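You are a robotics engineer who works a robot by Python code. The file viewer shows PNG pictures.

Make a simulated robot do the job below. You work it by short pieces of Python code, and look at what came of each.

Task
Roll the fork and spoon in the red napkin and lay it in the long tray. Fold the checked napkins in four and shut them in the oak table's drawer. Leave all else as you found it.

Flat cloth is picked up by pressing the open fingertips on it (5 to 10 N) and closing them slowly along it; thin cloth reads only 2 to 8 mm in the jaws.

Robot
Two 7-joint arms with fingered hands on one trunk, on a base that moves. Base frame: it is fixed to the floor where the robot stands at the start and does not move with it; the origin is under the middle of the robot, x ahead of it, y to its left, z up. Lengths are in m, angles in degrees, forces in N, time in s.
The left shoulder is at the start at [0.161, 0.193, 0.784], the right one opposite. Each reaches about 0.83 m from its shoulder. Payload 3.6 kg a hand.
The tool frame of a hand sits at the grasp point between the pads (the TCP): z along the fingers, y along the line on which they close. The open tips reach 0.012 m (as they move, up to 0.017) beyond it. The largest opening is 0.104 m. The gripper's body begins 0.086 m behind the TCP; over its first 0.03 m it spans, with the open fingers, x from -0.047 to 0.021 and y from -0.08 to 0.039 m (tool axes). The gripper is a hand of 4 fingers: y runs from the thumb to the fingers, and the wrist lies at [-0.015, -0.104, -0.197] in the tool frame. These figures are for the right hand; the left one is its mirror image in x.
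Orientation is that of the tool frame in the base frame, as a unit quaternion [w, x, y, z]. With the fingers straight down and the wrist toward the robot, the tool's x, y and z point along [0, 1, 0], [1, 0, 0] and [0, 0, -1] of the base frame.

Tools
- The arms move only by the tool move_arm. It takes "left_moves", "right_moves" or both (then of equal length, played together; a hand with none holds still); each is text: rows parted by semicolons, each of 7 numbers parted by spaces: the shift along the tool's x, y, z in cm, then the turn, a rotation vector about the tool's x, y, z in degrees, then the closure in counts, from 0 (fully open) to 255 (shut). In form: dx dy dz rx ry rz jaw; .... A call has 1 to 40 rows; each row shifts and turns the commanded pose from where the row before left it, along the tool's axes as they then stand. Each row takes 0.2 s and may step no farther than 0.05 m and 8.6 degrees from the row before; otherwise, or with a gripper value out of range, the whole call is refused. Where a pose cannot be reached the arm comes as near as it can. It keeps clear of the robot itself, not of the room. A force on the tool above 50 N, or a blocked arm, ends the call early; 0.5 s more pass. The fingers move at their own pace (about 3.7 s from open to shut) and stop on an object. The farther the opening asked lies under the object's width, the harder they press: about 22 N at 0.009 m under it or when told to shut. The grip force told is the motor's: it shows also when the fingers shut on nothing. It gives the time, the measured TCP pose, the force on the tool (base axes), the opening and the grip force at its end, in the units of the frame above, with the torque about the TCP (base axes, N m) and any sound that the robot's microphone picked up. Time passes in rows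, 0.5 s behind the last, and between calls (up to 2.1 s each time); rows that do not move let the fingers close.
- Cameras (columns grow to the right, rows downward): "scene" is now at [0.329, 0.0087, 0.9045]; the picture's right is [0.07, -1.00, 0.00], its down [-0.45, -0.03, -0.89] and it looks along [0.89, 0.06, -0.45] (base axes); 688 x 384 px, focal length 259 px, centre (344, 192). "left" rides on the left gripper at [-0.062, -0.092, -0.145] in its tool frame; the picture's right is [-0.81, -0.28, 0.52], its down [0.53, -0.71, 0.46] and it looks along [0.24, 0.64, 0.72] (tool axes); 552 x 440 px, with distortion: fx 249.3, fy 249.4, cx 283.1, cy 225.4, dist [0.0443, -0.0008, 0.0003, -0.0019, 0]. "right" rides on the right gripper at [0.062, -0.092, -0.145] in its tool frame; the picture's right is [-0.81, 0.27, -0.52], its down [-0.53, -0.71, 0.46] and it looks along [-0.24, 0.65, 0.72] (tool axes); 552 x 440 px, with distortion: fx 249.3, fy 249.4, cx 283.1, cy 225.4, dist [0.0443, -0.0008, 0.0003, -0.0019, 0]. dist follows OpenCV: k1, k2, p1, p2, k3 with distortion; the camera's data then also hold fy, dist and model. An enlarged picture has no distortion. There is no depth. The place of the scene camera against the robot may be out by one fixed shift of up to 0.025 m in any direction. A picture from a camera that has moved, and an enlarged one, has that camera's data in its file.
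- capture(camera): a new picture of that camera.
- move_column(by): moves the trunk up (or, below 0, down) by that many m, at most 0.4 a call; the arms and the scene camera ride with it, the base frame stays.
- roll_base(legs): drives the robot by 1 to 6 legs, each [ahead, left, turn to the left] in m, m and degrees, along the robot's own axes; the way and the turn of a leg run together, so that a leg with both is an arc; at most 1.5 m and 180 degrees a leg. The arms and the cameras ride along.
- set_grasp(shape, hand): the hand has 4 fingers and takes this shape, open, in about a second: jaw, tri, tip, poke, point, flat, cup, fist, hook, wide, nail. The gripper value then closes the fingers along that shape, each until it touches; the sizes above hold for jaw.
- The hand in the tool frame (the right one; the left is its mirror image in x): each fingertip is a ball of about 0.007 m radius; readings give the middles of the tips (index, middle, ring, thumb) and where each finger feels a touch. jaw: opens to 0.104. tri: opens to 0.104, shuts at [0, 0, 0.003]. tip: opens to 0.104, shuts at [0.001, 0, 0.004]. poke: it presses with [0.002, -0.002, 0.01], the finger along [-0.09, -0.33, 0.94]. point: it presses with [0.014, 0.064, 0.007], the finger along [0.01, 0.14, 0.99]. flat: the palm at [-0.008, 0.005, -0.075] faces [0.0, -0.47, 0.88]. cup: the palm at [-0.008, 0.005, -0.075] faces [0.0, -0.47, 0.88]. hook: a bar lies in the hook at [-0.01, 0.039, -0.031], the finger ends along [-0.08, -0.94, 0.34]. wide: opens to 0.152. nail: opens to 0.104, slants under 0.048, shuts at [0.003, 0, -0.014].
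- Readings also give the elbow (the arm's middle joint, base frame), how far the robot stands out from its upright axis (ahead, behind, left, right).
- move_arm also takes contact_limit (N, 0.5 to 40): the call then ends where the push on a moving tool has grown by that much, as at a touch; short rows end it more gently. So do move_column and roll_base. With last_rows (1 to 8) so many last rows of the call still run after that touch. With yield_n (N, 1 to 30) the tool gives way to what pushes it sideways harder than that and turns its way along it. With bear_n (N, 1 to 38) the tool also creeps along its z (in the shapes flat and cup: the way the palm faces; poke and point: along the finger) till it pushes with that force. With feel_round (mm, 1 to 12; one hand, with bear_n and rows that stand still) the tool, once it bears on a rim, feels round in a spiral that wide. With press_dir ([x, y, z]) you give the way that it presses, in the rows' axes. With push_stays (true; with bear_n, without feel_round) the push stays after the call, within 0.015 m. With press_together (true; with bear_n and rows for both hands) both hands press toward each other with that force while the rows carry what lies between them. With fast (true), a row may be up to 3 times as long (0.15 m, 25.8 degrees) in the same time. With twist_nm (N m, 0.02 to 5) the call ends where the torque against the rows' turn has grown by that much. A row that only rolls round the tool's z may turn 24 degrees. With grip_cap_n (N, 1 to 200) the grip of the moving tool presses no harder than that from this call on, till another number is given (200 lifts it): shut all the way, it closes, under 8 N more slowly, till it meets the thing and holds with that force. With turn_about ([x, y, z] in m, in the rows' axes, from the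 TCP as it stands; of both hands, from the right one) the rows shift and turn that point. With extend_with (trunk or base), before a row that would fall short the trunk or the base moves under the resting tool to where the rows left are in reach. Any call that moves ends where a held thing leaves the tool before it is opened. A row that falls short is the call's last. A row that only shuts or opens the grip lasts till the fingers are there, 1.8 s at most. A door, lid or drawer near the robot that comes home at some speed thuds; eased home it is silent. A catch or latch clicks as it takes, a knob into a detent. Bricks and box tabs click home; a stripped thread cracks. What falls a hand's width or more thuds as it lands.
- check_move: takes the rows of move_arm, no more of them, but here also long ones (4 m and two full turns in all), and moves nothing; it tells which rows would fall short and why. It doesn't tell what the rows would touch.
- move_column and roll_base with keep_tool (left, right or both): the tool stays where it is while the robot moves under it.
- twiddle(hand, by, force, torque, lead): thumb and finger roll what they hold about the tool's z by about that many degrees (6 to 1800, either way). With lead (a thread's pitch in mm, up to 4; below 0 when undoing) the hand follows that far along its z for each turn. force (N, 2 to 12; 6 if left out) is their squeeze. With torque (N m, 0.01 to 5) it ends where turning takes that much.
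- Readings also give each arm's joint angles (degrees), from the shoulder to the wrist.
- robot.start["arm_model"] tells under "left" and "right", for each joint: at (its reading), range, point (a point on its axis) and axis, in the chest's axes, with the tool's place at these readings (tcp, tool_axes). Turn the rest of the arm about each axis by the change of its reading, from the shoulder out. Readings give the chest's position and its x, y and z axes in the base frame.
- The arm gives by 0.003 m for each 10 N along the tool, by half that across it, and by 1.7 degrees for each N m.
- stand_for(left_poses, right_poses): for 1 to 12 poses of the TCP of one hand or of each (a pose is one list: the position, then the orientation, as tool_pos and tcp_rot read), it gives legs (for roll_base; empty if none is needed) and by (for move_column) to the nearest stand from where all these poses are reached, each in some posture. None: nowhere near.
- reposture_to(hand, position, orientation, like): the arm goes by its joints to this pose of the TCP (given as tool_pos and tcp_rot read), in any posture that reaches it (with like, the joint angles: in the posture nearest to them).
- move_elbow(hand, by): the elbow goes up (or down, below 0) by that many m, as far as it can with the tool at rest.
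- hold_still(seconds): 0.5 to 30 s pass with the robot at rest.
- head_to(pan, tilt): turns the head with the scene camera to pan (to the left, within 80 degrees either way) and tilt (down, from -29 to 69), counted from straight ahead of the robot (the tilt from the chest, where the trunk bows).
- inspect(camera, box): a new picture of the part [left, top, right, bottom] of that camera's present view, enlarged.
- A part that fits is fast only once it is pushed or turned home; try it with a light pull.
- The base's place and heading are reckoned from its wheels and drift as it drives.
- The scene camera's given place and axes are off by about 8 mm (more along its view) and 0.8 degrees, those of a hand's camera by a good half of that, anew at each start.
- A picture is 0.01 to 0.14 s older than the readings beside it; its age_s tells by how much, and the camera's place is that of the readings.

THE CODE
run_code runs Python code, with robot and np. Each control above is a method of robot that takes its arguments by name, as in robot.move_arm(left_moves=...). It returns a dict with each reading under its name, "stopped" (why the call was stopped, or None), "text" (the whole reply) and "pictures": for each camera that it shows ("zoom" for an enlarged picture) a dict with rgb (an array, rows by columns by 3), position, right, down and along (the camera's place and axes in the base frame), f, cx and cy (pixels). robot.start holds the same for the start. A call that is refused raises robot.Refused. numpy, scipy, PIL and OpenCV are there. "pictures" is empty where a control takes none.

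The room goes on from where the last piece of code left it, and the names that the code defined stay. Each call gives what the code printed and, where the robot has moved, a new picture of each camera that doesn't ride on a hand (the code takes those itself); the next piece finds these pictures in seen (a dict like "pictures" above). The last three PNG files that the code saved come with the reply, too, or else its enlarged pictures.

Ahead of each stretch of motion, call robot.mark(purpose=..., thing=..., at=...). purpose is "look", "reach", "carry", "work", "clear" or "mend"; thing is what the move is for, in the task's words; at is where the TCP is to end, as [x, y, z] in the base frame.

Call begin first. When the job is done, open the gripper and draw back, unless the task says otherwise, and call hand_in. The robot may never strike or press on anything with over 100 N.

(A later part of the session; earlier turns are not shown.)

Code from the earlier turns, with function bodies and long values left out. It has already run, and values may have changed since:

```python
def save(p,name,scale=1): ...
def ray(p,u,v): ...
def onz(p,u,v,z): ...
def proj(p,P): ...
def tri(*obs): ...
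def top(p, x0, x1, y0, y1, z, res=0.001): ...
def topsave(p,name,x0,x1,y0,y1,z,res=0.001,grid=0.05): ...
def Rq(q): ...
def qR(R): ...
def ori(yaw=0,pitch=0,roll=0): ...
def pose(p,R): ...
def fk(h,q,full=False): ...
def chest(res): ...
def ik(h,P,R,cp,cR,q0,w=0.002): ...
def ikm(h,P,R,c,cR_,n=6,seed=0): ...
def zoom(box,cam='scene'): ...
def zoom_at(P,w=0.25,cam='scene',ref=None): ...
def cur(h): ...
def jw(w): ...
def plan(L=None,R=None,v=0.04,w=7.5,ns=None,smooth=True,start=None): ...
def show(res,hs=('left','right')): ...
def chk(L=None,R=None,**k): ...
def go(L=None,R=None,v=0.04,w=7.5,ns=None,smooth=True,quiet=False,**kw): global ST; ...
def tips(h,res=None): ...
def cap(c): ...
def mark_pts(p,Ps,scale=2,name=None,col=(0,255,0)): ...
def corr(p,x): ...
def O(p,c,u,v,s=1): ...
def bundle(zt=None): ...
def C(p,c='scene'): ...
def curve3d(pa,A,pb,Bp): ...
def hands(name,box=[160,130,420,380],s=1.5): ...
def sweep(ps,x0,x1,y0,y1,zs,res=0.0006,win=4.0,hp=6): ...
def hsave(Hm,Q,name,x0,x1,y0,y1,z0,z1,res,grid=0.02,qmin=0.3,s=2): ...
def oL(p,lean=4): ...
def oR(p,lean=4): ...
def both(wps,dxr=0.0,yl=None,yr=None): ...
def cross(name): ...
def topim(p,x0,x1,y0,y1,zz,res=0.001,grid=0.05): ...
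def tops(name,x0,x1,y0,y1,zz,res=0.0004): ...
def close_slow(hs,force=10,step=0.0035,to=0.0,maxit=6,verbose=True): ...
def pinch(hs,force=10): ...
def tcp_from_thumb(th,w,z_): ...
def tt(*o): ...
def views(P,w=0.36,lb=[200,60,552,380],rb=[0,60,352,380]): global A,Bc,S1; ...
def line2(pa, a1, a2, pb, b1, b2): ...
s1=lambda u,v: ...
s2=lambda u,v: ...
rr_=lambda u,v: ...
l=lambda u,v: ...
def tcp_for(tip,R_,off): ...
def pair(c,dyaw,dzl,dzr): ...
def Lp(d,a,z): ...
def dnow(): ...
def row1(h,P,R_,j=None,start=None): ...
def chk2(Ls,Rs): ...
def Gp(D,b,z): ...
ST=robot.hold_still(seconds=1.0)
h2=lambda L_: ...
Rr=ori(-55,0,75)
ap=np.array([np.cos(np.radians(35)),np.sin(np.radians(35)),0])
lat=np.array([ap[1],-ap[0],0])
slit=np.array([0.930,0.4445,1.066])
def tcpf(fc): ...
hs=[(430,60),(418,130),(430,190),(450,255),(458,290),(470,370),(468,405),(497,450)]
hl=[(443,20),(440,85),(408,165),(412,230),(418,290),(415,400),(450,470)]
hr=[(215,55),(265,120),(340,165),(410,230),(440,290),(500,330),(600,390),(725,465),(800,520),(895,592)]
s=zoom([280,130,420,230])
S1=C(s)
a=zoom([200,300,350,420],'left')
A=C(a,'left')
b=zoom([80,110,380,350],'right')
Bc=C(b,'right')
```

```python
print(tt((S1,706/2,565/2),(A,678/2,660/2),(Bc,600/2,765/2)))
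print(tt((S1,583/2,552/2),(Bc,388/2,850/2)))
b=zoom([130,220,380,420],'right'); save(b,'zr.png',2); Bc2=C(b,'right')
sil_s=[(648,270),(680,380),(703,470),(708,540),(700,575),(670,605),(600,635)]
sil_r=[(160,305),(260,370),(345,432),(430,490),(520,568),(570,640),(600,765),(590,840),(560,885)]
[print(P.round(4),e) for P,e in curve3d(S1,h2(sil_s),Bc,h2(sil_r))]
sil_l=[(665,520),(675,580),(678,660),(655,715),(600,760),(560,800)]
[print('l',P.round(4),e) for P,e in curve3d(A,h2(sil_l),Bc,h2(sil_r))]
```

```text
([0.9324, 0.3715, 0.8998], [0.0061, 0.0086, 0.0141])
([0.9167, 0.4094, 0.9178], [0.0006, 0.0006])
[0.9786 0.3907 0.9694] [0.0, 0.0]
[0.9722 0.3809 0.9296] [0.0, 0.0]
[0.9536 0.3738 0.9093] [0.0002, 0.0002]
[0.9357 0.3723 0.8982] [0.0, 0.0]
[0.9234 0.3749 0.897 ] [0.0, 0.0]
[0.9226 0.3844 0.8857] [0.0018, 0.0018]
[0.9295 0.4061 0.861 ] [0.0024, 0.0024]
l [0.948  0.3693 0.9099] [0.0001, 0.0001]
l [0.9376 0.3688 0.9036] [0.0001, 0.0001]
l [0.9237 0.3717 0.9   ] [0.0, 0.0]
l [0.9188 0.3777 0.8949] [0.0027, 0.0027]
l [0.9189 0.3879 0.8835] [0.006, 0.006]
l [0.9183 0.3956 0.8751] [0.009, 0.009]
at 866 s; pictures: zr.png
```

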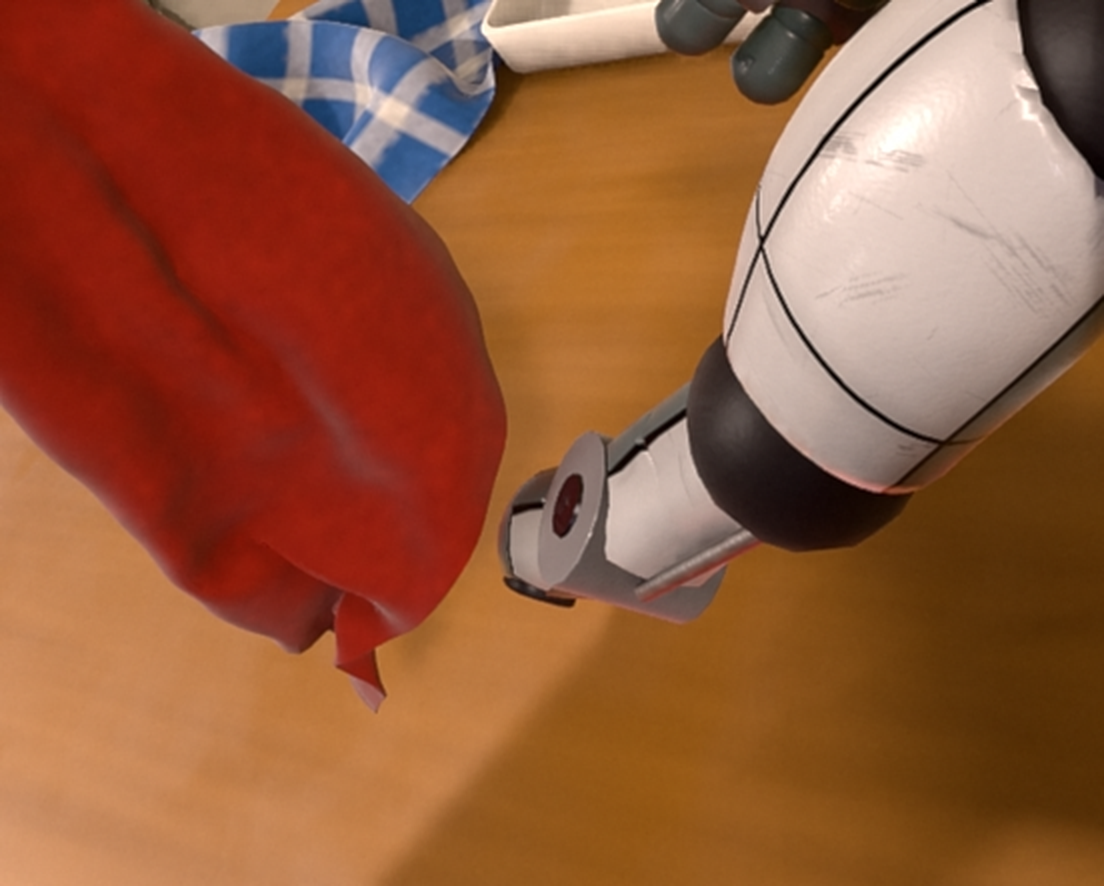

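```python
Rr=ori(0,0,55)
robot.mark(purpose='reach',thing='red napkin',at=[0.957,0.394,0.915])
r=go(R=[((0.957,0.36,0.927),Rr,jw(0.066)),((0.957,0.394,0.915),Rr,jw(0.05)),(None,None,255),(None,None,255)],ns=[2,4,10,2],grip_cap_n=20)
print(ST['right_fingertips'])
robot.mark(purpose='work',thing='red napkin',at=[0.95,0.26,1.09])
r=go(L=[((0.95,0.49,1.17),ori(0,0,-45)),((0.95,0.525,1.09),ori(0,0,-40))],R=[((0.955,0.32,0.98),ori(0,0,50)),((0.95,0.265,1.09),ori(0,0,40))],ns=[5,6])
print(dnow())
s=zoom_at((0.95,0.40,0.98),0.62); save(s,'zs.png',2); S1=C(s)
a=cap('left'); save(a,'zl.png',2); A=C(a,'left')
b=cap('right'); save(b,'zr.png',2); Bc=C(b,'right')
```

```text
t 870.2 stopped: None
right [0.9564, 0.3943, 0.9149] ypr [-0.2 -0.2 55. ] F [0.1, -1.0, -0.5] w 0.0045 g 20.0 q [67, 39, -80, 90, 36, -13, 92]
  > left_mean force: [0.33, 0.64, 0.25]
  > right_mean force: [0.12, -1.11, -0.51]
  > right joints allow a turn about the tool's z of: [140.0, -80.0]
  > stops so far: 1, the hardest at 62 N
[[0.0084, 0.01, 0.0041], [-0.0115, 0.0059, 0.0016], [-0.0282, 0.0057, 0.0001], [0.0009, 0.0001, -0.0006]]
t 873.0 stopped: None
left [0.9499, 0.5247, 1.0897] ypr [ -0.1   0.  -40.4] F [0.3, 0.7, 0.5] w 0.0001 g 19.5 q [47, 21, -1, 109, 51, -89, 35]
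right [0.95, 0.2655, 1.0911] ypr [ 0.   0.1 39.9] F [-0.4, -0.8, -0.2] w 0.0013 g 19.7 q [114, 61, -107, 110, 76, -28, 71]
  > left joints allow a turn about the tool's z of: [130.0, -160.0]
  > right joints allow a turn about the tool's z of: [170.0, -10.0]
  > stops so far: 1, the hardest at 62 N
0.25920001929012276
at 874 s; pictures: scene, zs.png, zl.png, zr.png
```

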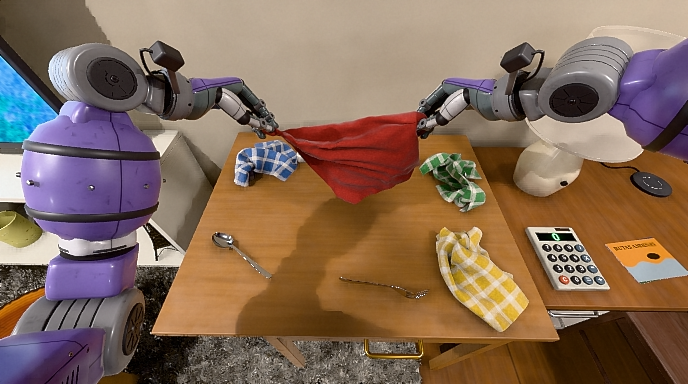

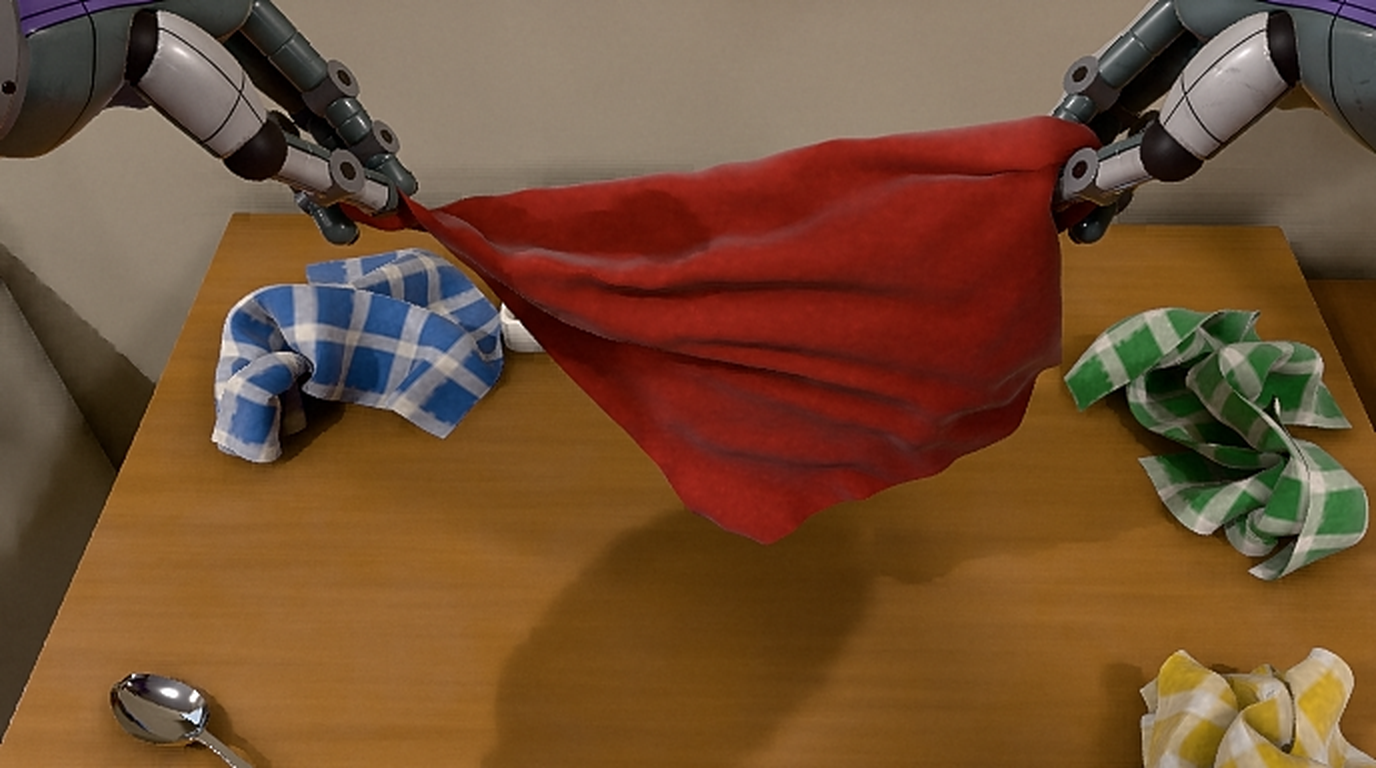

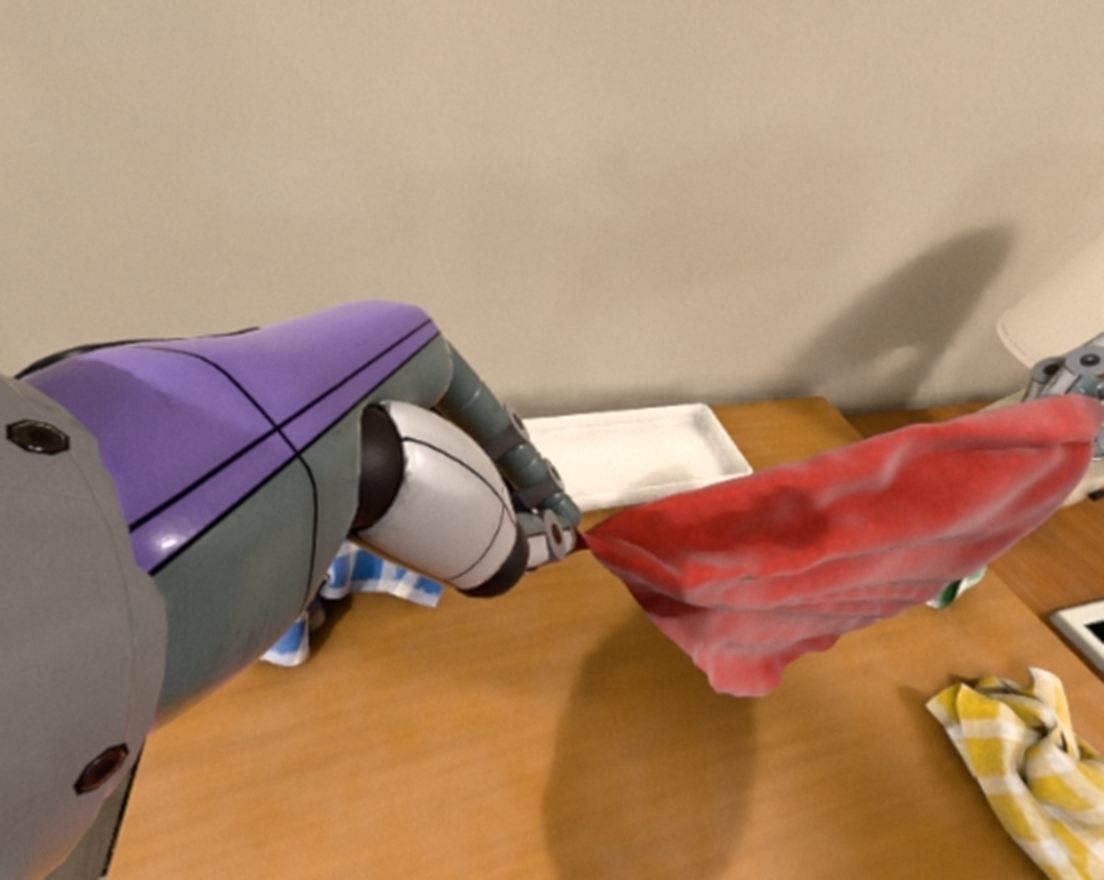

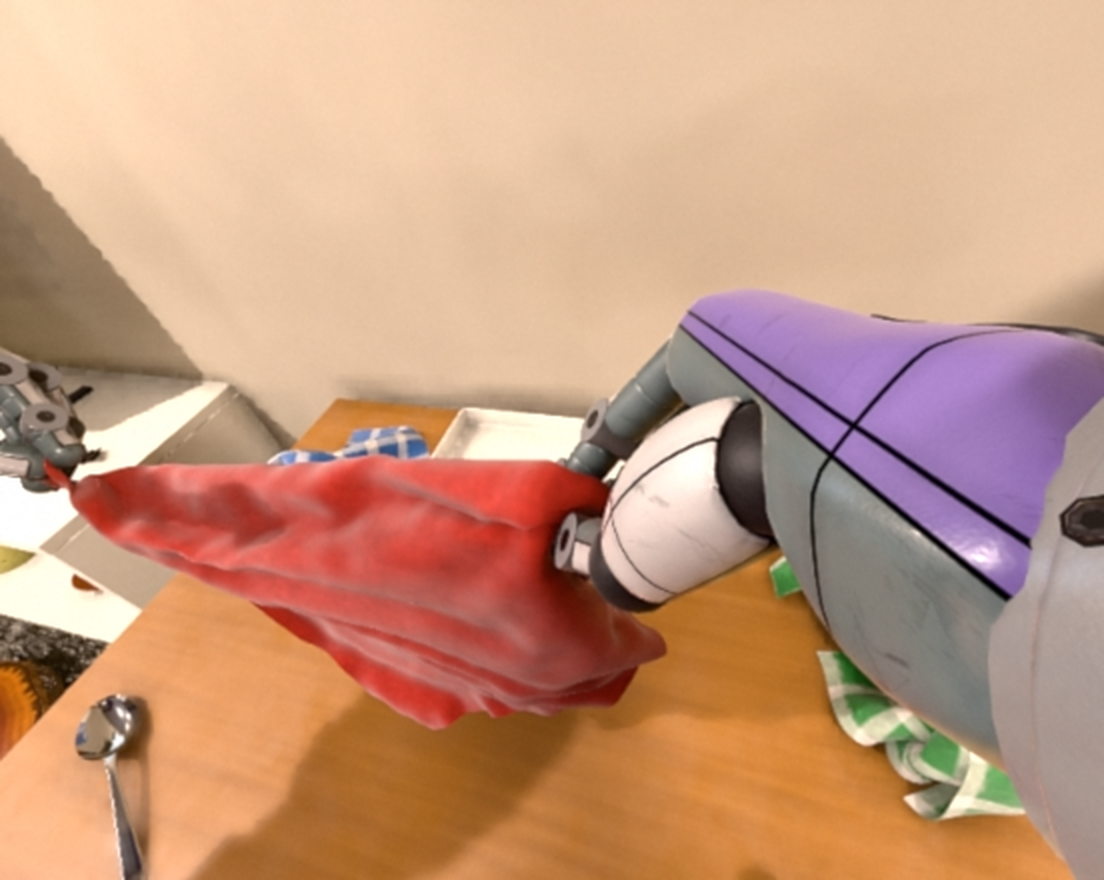

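```python
print(ST['right_elbow'], tt((S1,768/2,545/2),(A,748/2,697/2),(Bc,437/2,728/2)))
L=[((0.905,0.53,1.03),ori(0,0,-35)),((0.96,0.535,0.95),ori(0,0,-30)),((1.03,0.54,0.875),ori(0,0,-25))]
R=[((0.905,0.27,1.03),ori(0,0,30)),((0.96,0.275,0.95),ori(0,0,20)),((1.03,0.28,0.86),ori(0,0,10))]
c=robot.check_move(**plan(L,R,ns=[4,4,5])[0]); print(c['text'].split('\n')[0])
if 'every row' in c['text']:
    robot.mark(purpose='work',thing='red napkin',at=[1.03,0.28,0.86])
    r=go(L=L,R=R,ns=[4,4,5]); print(ST['right_elbow'])
    s=zoom_at((0.95,0.40,0.83),0.55); save(s,'zs.png',2); S1=C(s)
    a=cap('left'); save(a,'zl.png',2); A=C(a,'left')
    b=cap('right'); save(b,'zr.png',2); Bc=C(b,'right')
```

```text
[0.636, -0.065, 1.287] ([0.923, 0.3689, 0.8956], [0.0027, 0.0021, 0.0012])
every row is in reach
t 877.4 stopped: None
left [1.03, 0.5403, 0.876] ypr [ -0.2  -0.1 -24.7] F [0.6, 0.7, 0.9] w 0.0004 g 20.0 q [47, 16, -12, 73, 38, -60, 11]
right [1.0299, 0.2797, 0.8599] ypr [0.2 0.  9.9] F [-0.4, -0.8, -0.4] w 0.0011 g 20.1 q [96, 29, -116, 74, 47, -32, 82]
  > left joints allow a turn about the tool's z of: [50.0, -100.0]
  > right joints allow a turn about the tool's z of: [80.0, -20.0]
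  > stops so far: 1, the hardest at 62 N
[0.741, 0.068, 1.205]
at 878 s; pictures: scene, zs.png, zl.png, zr.png
```

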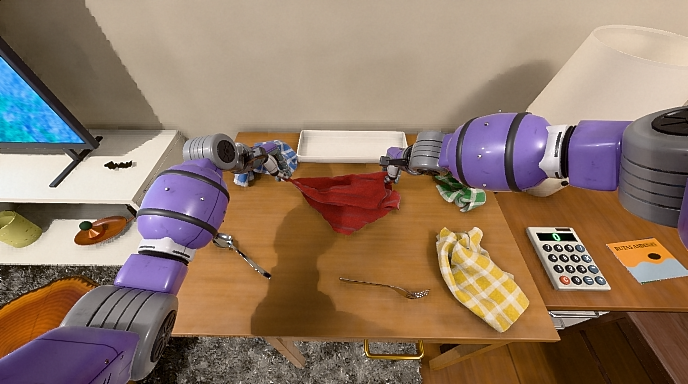

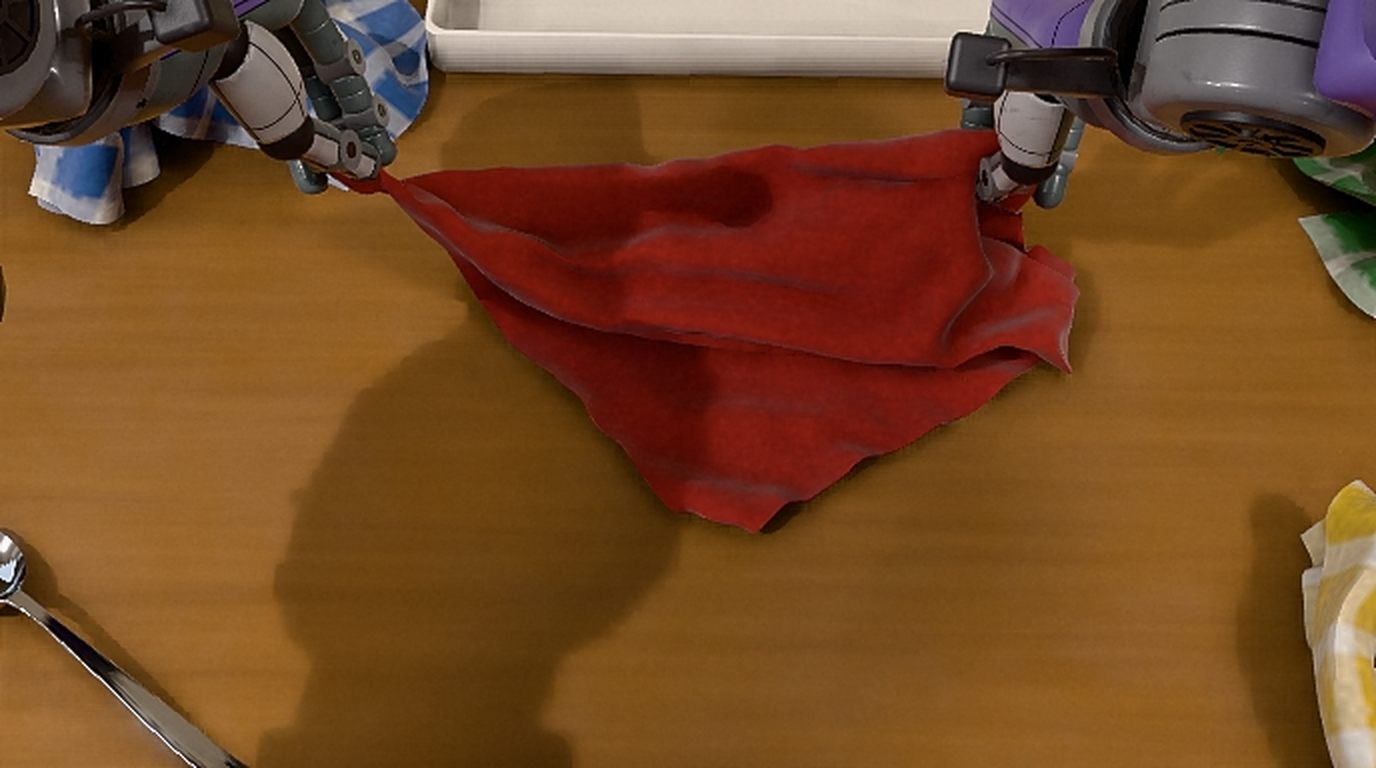

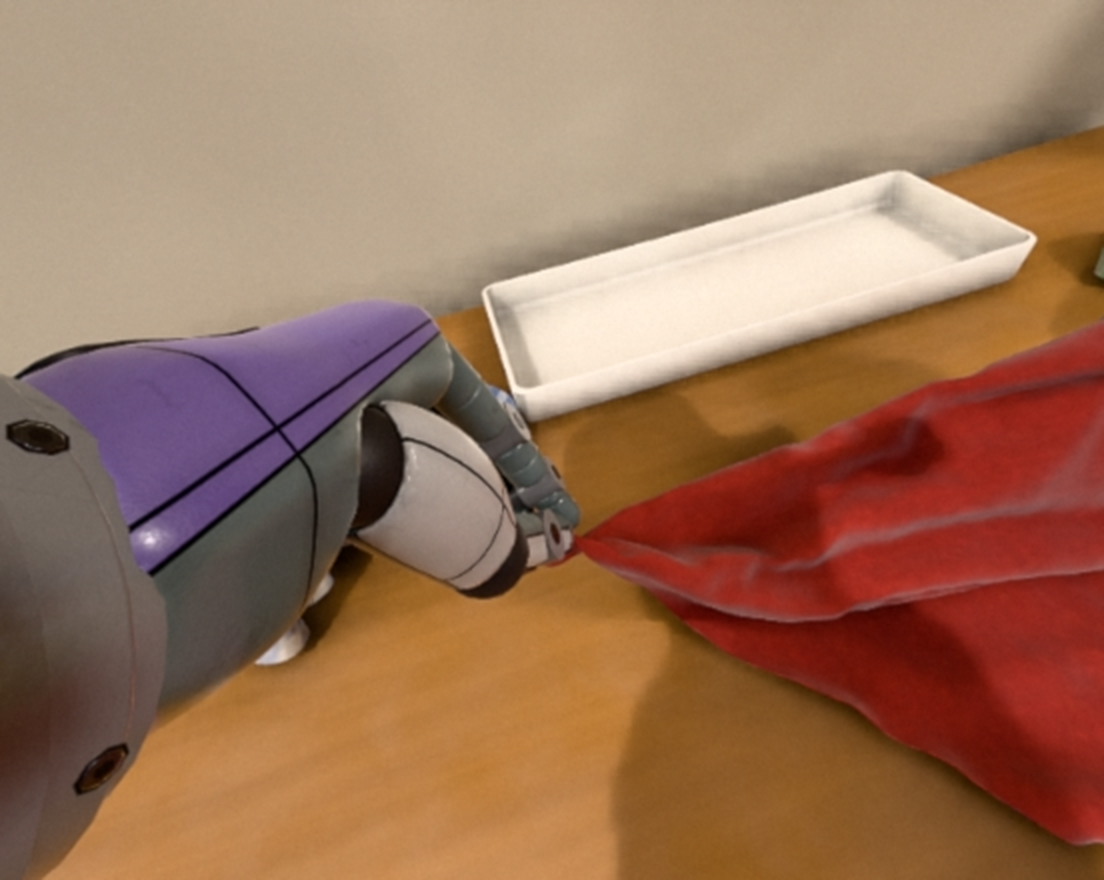

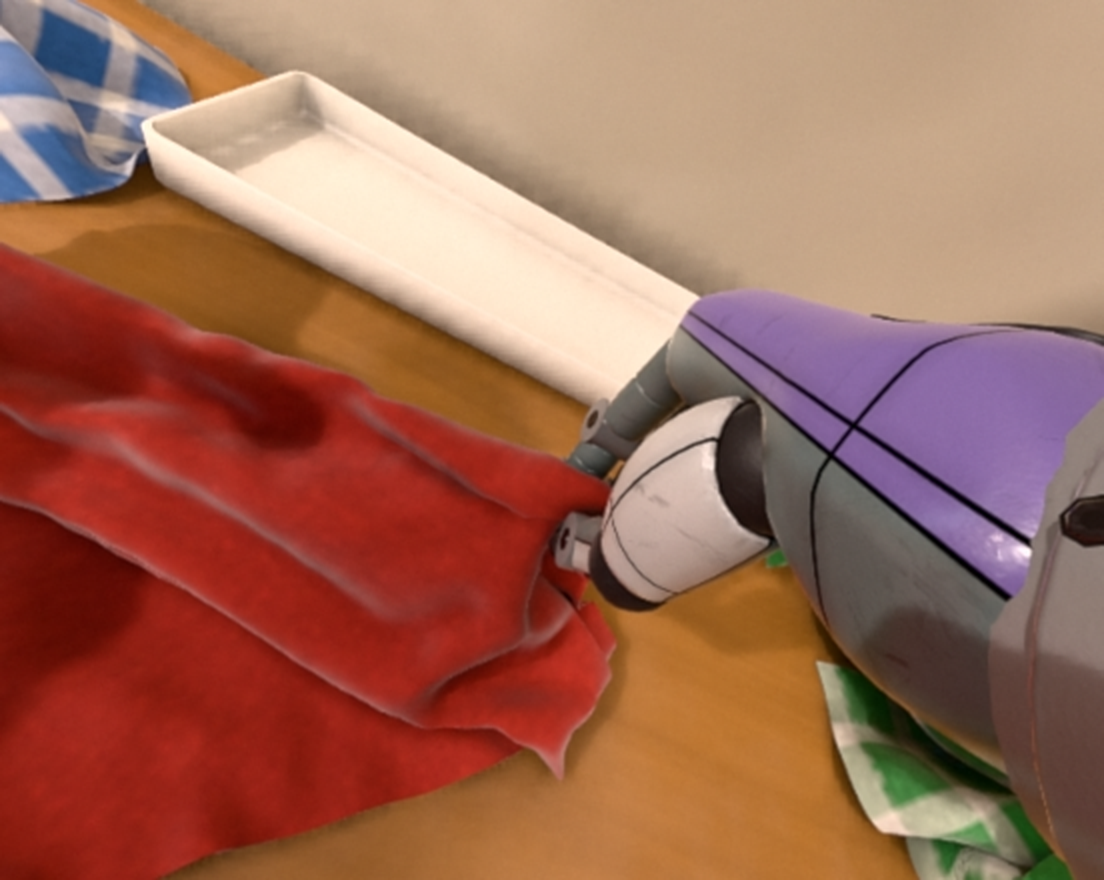

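```python
C2=onz(S1,760/2,532/2,0.803); print(C2, onz(S1,675/2,512/2,0.803), onz(S1,870/2,458/2,0.803), onz(S1,585/2,400/2,0.803))
topsave(S1,'t.png',0.85,1.12,0.2,0.6,0.803,res=0.0005)
robot.mark(purpose='reach',thing='red napkin',at=[0.945,0.385,0.815])
pR=cur('right')[0]
r=go(R=[(pR+[0,0,-0.005],None,jw(0.03)),(pR+[-0.005,-0.012,0.035],ori(0,0,8),jw(0.046)),((0.96,0.34,0.885),ori(0,-0.5,3),jw(0.046))],ns=[6,3,4])
print(ST['right_elbow'])
s=zoom_at((0.95,0.40,0.83),0.55); save(s,'zs.png',2); S1=C(s)
b=cap('right'); save(b,'zr.png',2); Bc=C(b,'right')
```

```text
[0.8979 0.3772 0.803 ] [0.907  0.4112 0.803 ] [0.9327 0.3314 0.803 ] [0.9614 0.4504 0.803 ]
t 882.2 stopped: None
right [0.9599, 0.3401, 0.8845] ypr [-0.2 -0.6  3.2] F [-0.3, -0.8, -0.2] w 0.044 g 0.0 q [99, 26, -115, 93, 38, -55, 95]
  > right joints allow a turn about the tool's z of: [110.0, -40.0]
  > stops so far: 1, the hardest at 62 N
[0.75, 0.083, 1.219]
at 882 s; pictures: scene, t.png, zs.png, zr.png
```

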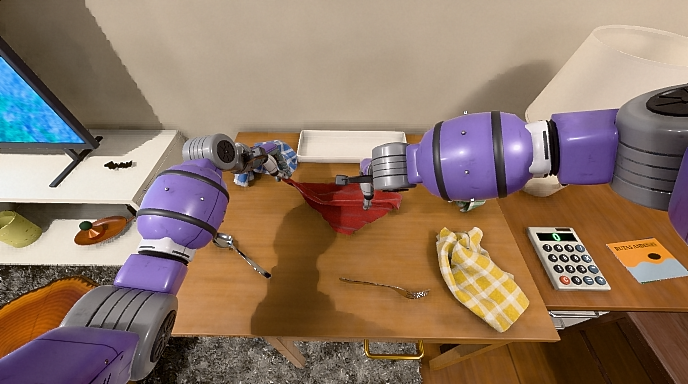

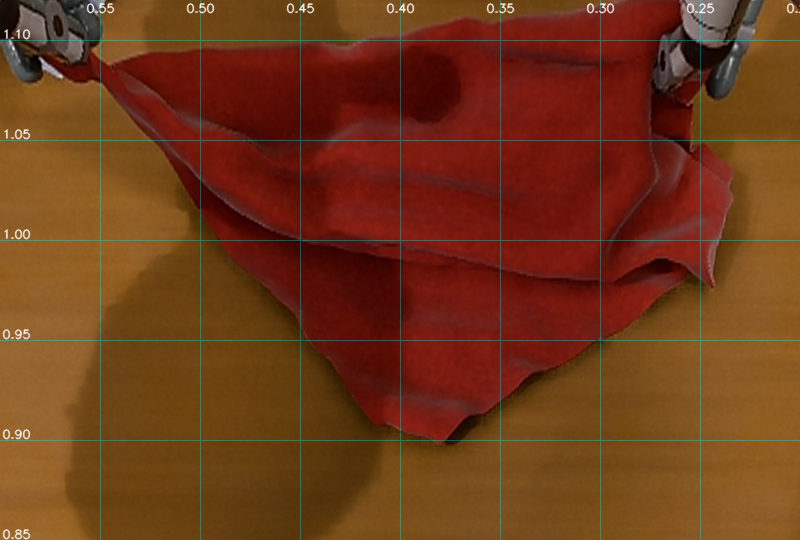

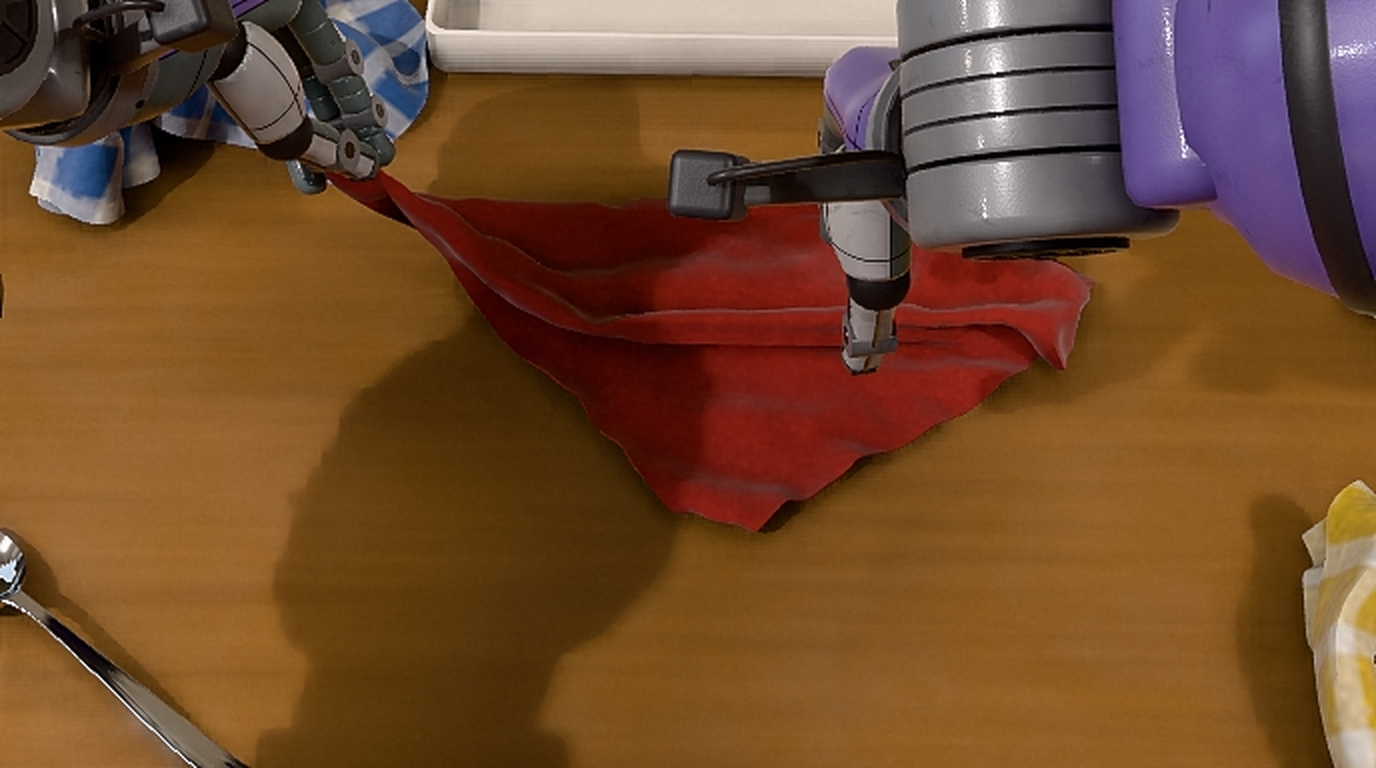

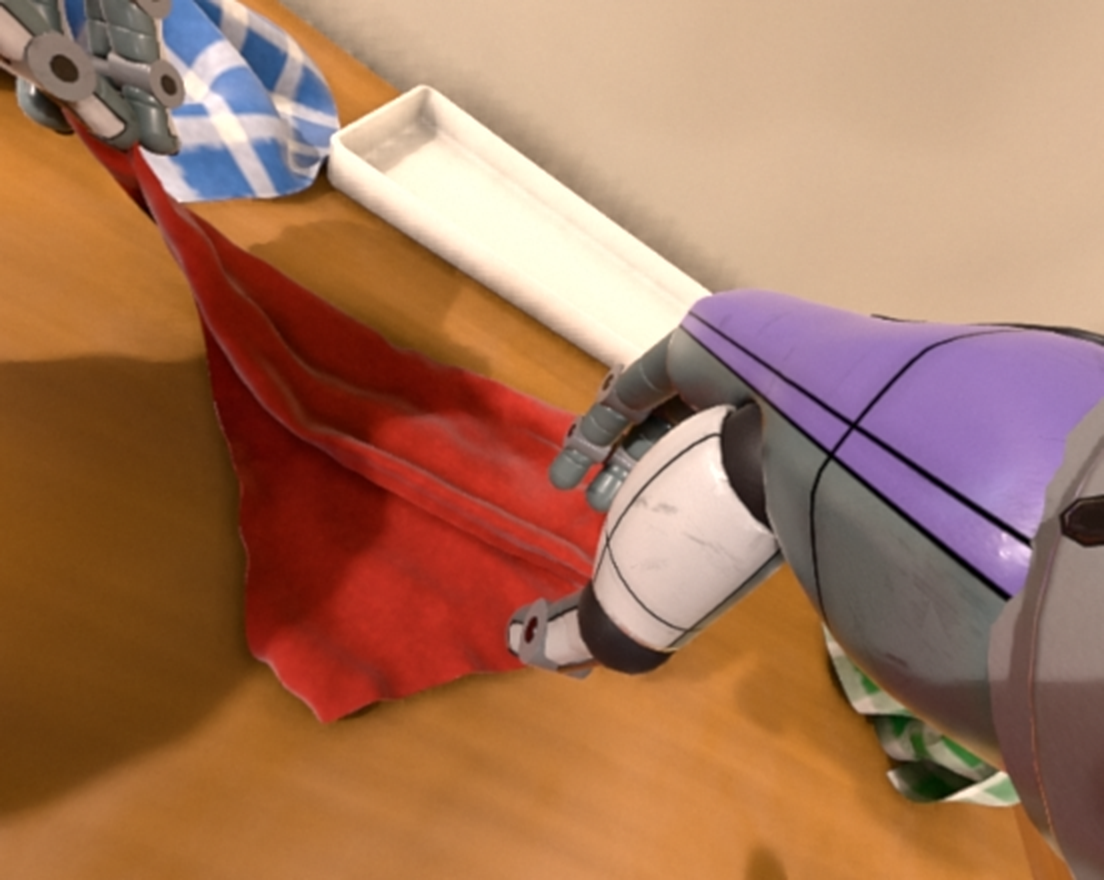

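```python
Rr=ori(-28,-0.5,0)
Rw=[((0.94,0.365,0.85),ori(-22,-0.5,0),jw(0.046)),((0.935,0.371,0.8165),Rr,jw(0.046))]
c=robot.check_move(**plan(R=Rw,ns=[3,3])[0]); print(c['text'].split('\n')[0])
if 'every row' in c['text']:
    r=go(R=Rw,ns=[3,3],quiet=True)
    r=pinch(['right'],8)
    pR=cur('right')[0]
    r=go(R=[(pR+[0,0,0.010],None),(pR+[0.005,-0.01,0.05],ori(-20,0,0))],ns=[2,2],grip_cap_n=20)
    s=zoom_at((0.95,0.40,0.83),0.55); save(s,'zs.png',2); S1=C(s)
    b=zoom([100,140,400,380],'right'); save(b,'zr.png',2); Bc=C(b,'right')
```

```text
every row is in reach
t 891.0 stopped: None
right [0.9365, 0.3718, 0.8107] ypr [-27.7  -0.2   0.1] F [-0.3, -0.3, 8.5] w 0.0056 g 22.1 q [86, 10, -112, 77, 36, -76, 118]
  > left_mean force: [0.38, 0.54, 0.39]
  > right_mean force: [-0.61, -0.89, 8.45]
  > right_touch: [[0.0076, 0.0092, 0.0116], -, -, -]
  > right joints allow a turn about the tool's z of: [60.0, -90.0]
  > stops so far: 1, the hardest at 62 N
[[0.0046, 0.009, 0.0024], [-0.0105, 0.0076, 0.0015], [-0.0276, 0.0062, 0.0003], [-0.0008, -0.0035, 0.0009]]
t 892.3 stopped: None
right [0.941, 0.3602, 0.8572] ypr [-20.   -0.1  -0.1] F [-0.4, -0.7, -0.2] w 0.0039 g 20.0 q [92, 16, -111, 88, 38, -75, 112]
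  > right joints allow a turn about the tool's z of: [80.0, -70.0]
  > stops so far: 1, the hardest at 62 N
at 892 s; pictures: scene, zs.png, zr.png
```

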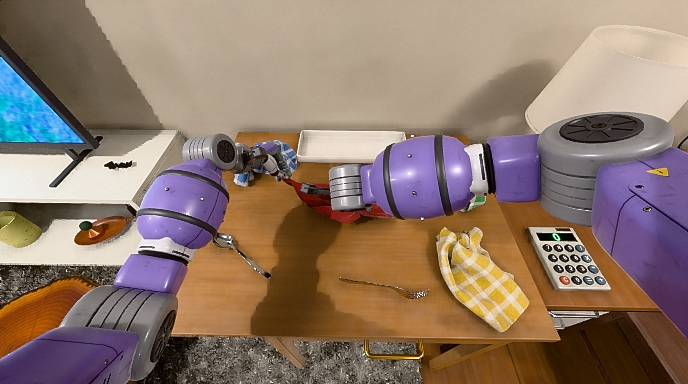

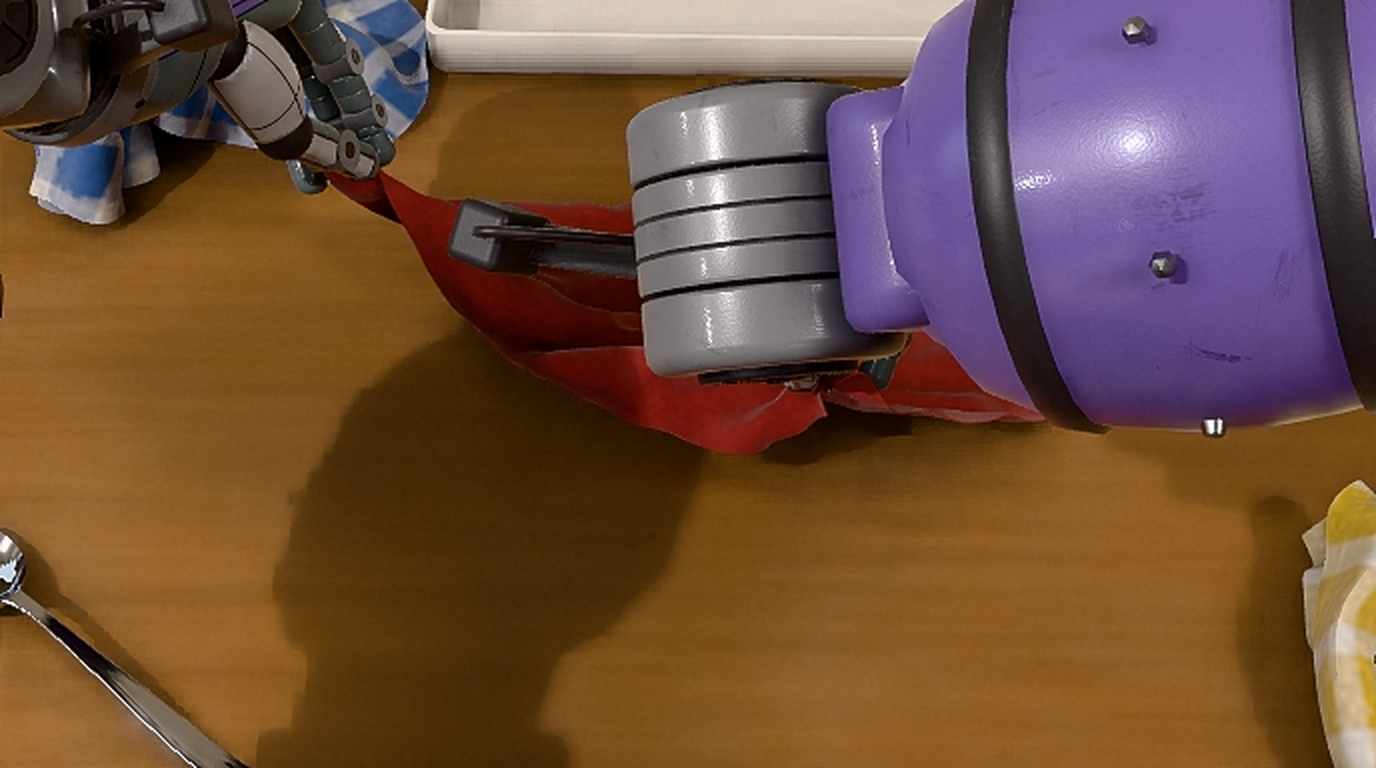

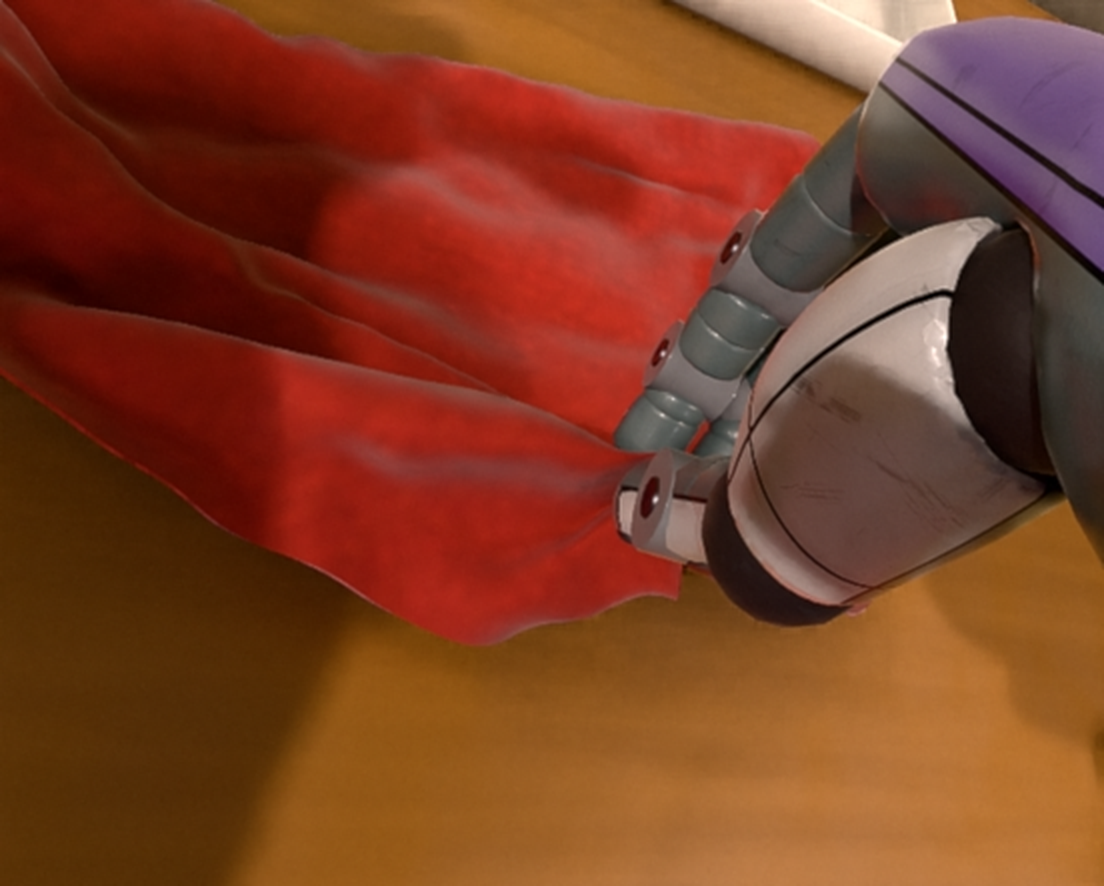

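```python
L=[((1.03,0.51,0.96),ori(0,0,-22)),((1.05,0.488,1.10),ori(0,5,-20))]
R=[((0.99,0.295,0.96),ori(-8,0,10)),((1.05,0.252,1.10),ori(0,5,20))]
c=robot.check_move(**plan(L,R,ns=[5,5])[0]); print(c['text'].split('\n')[0])
if 'every row' in c['text']:
    robot.mark(purpose='work',thing='red napkin',at=[1.05,0.252,1.10])
    r=go(L=L,R=R,ns=[5,5]); print(ST['right_elbow'],dnow())
    s=zoom_at((1.05,0.37,0.98),0.6); save(s,'zs.png',2); S1=C(s)
    a=cap('left'); save(a,'zl.png',2); A=C(a,'left')
    b=cap('right'); save(b,'zr.png',2); Bc=C(b,'right')
```

```text
every row is in reach
t 894.9 stopped: None
left [1.0498, 0.488, 1.1001] ypr [  0.1   5.  -20.1] F [0.8, 0.0, 0.5] w 0.0004 g 20.0 q [66, 12, -16, 89, 29, -87, 28]
right [1.0493, 0.2518, 1.1004] ypr [-0.3  4.9 19.9] F [-0.3, -0.4, -0.4] w 0.0039 g 19.8 q [115, 45, -102, 89, 73, -42, 61]
  > left joints allow a turn about the tool's z of: [90.0, -100.0]
  > right joints allow a turn about the tool's z of: [110.0, -90.0]
  > stops so far: 1, the hardest at 62 N
[0.701, -0.005, 1.299] 0.23620052921193885
at 896 s; pictures: scene, zs.png, zl.png, zr.png
```

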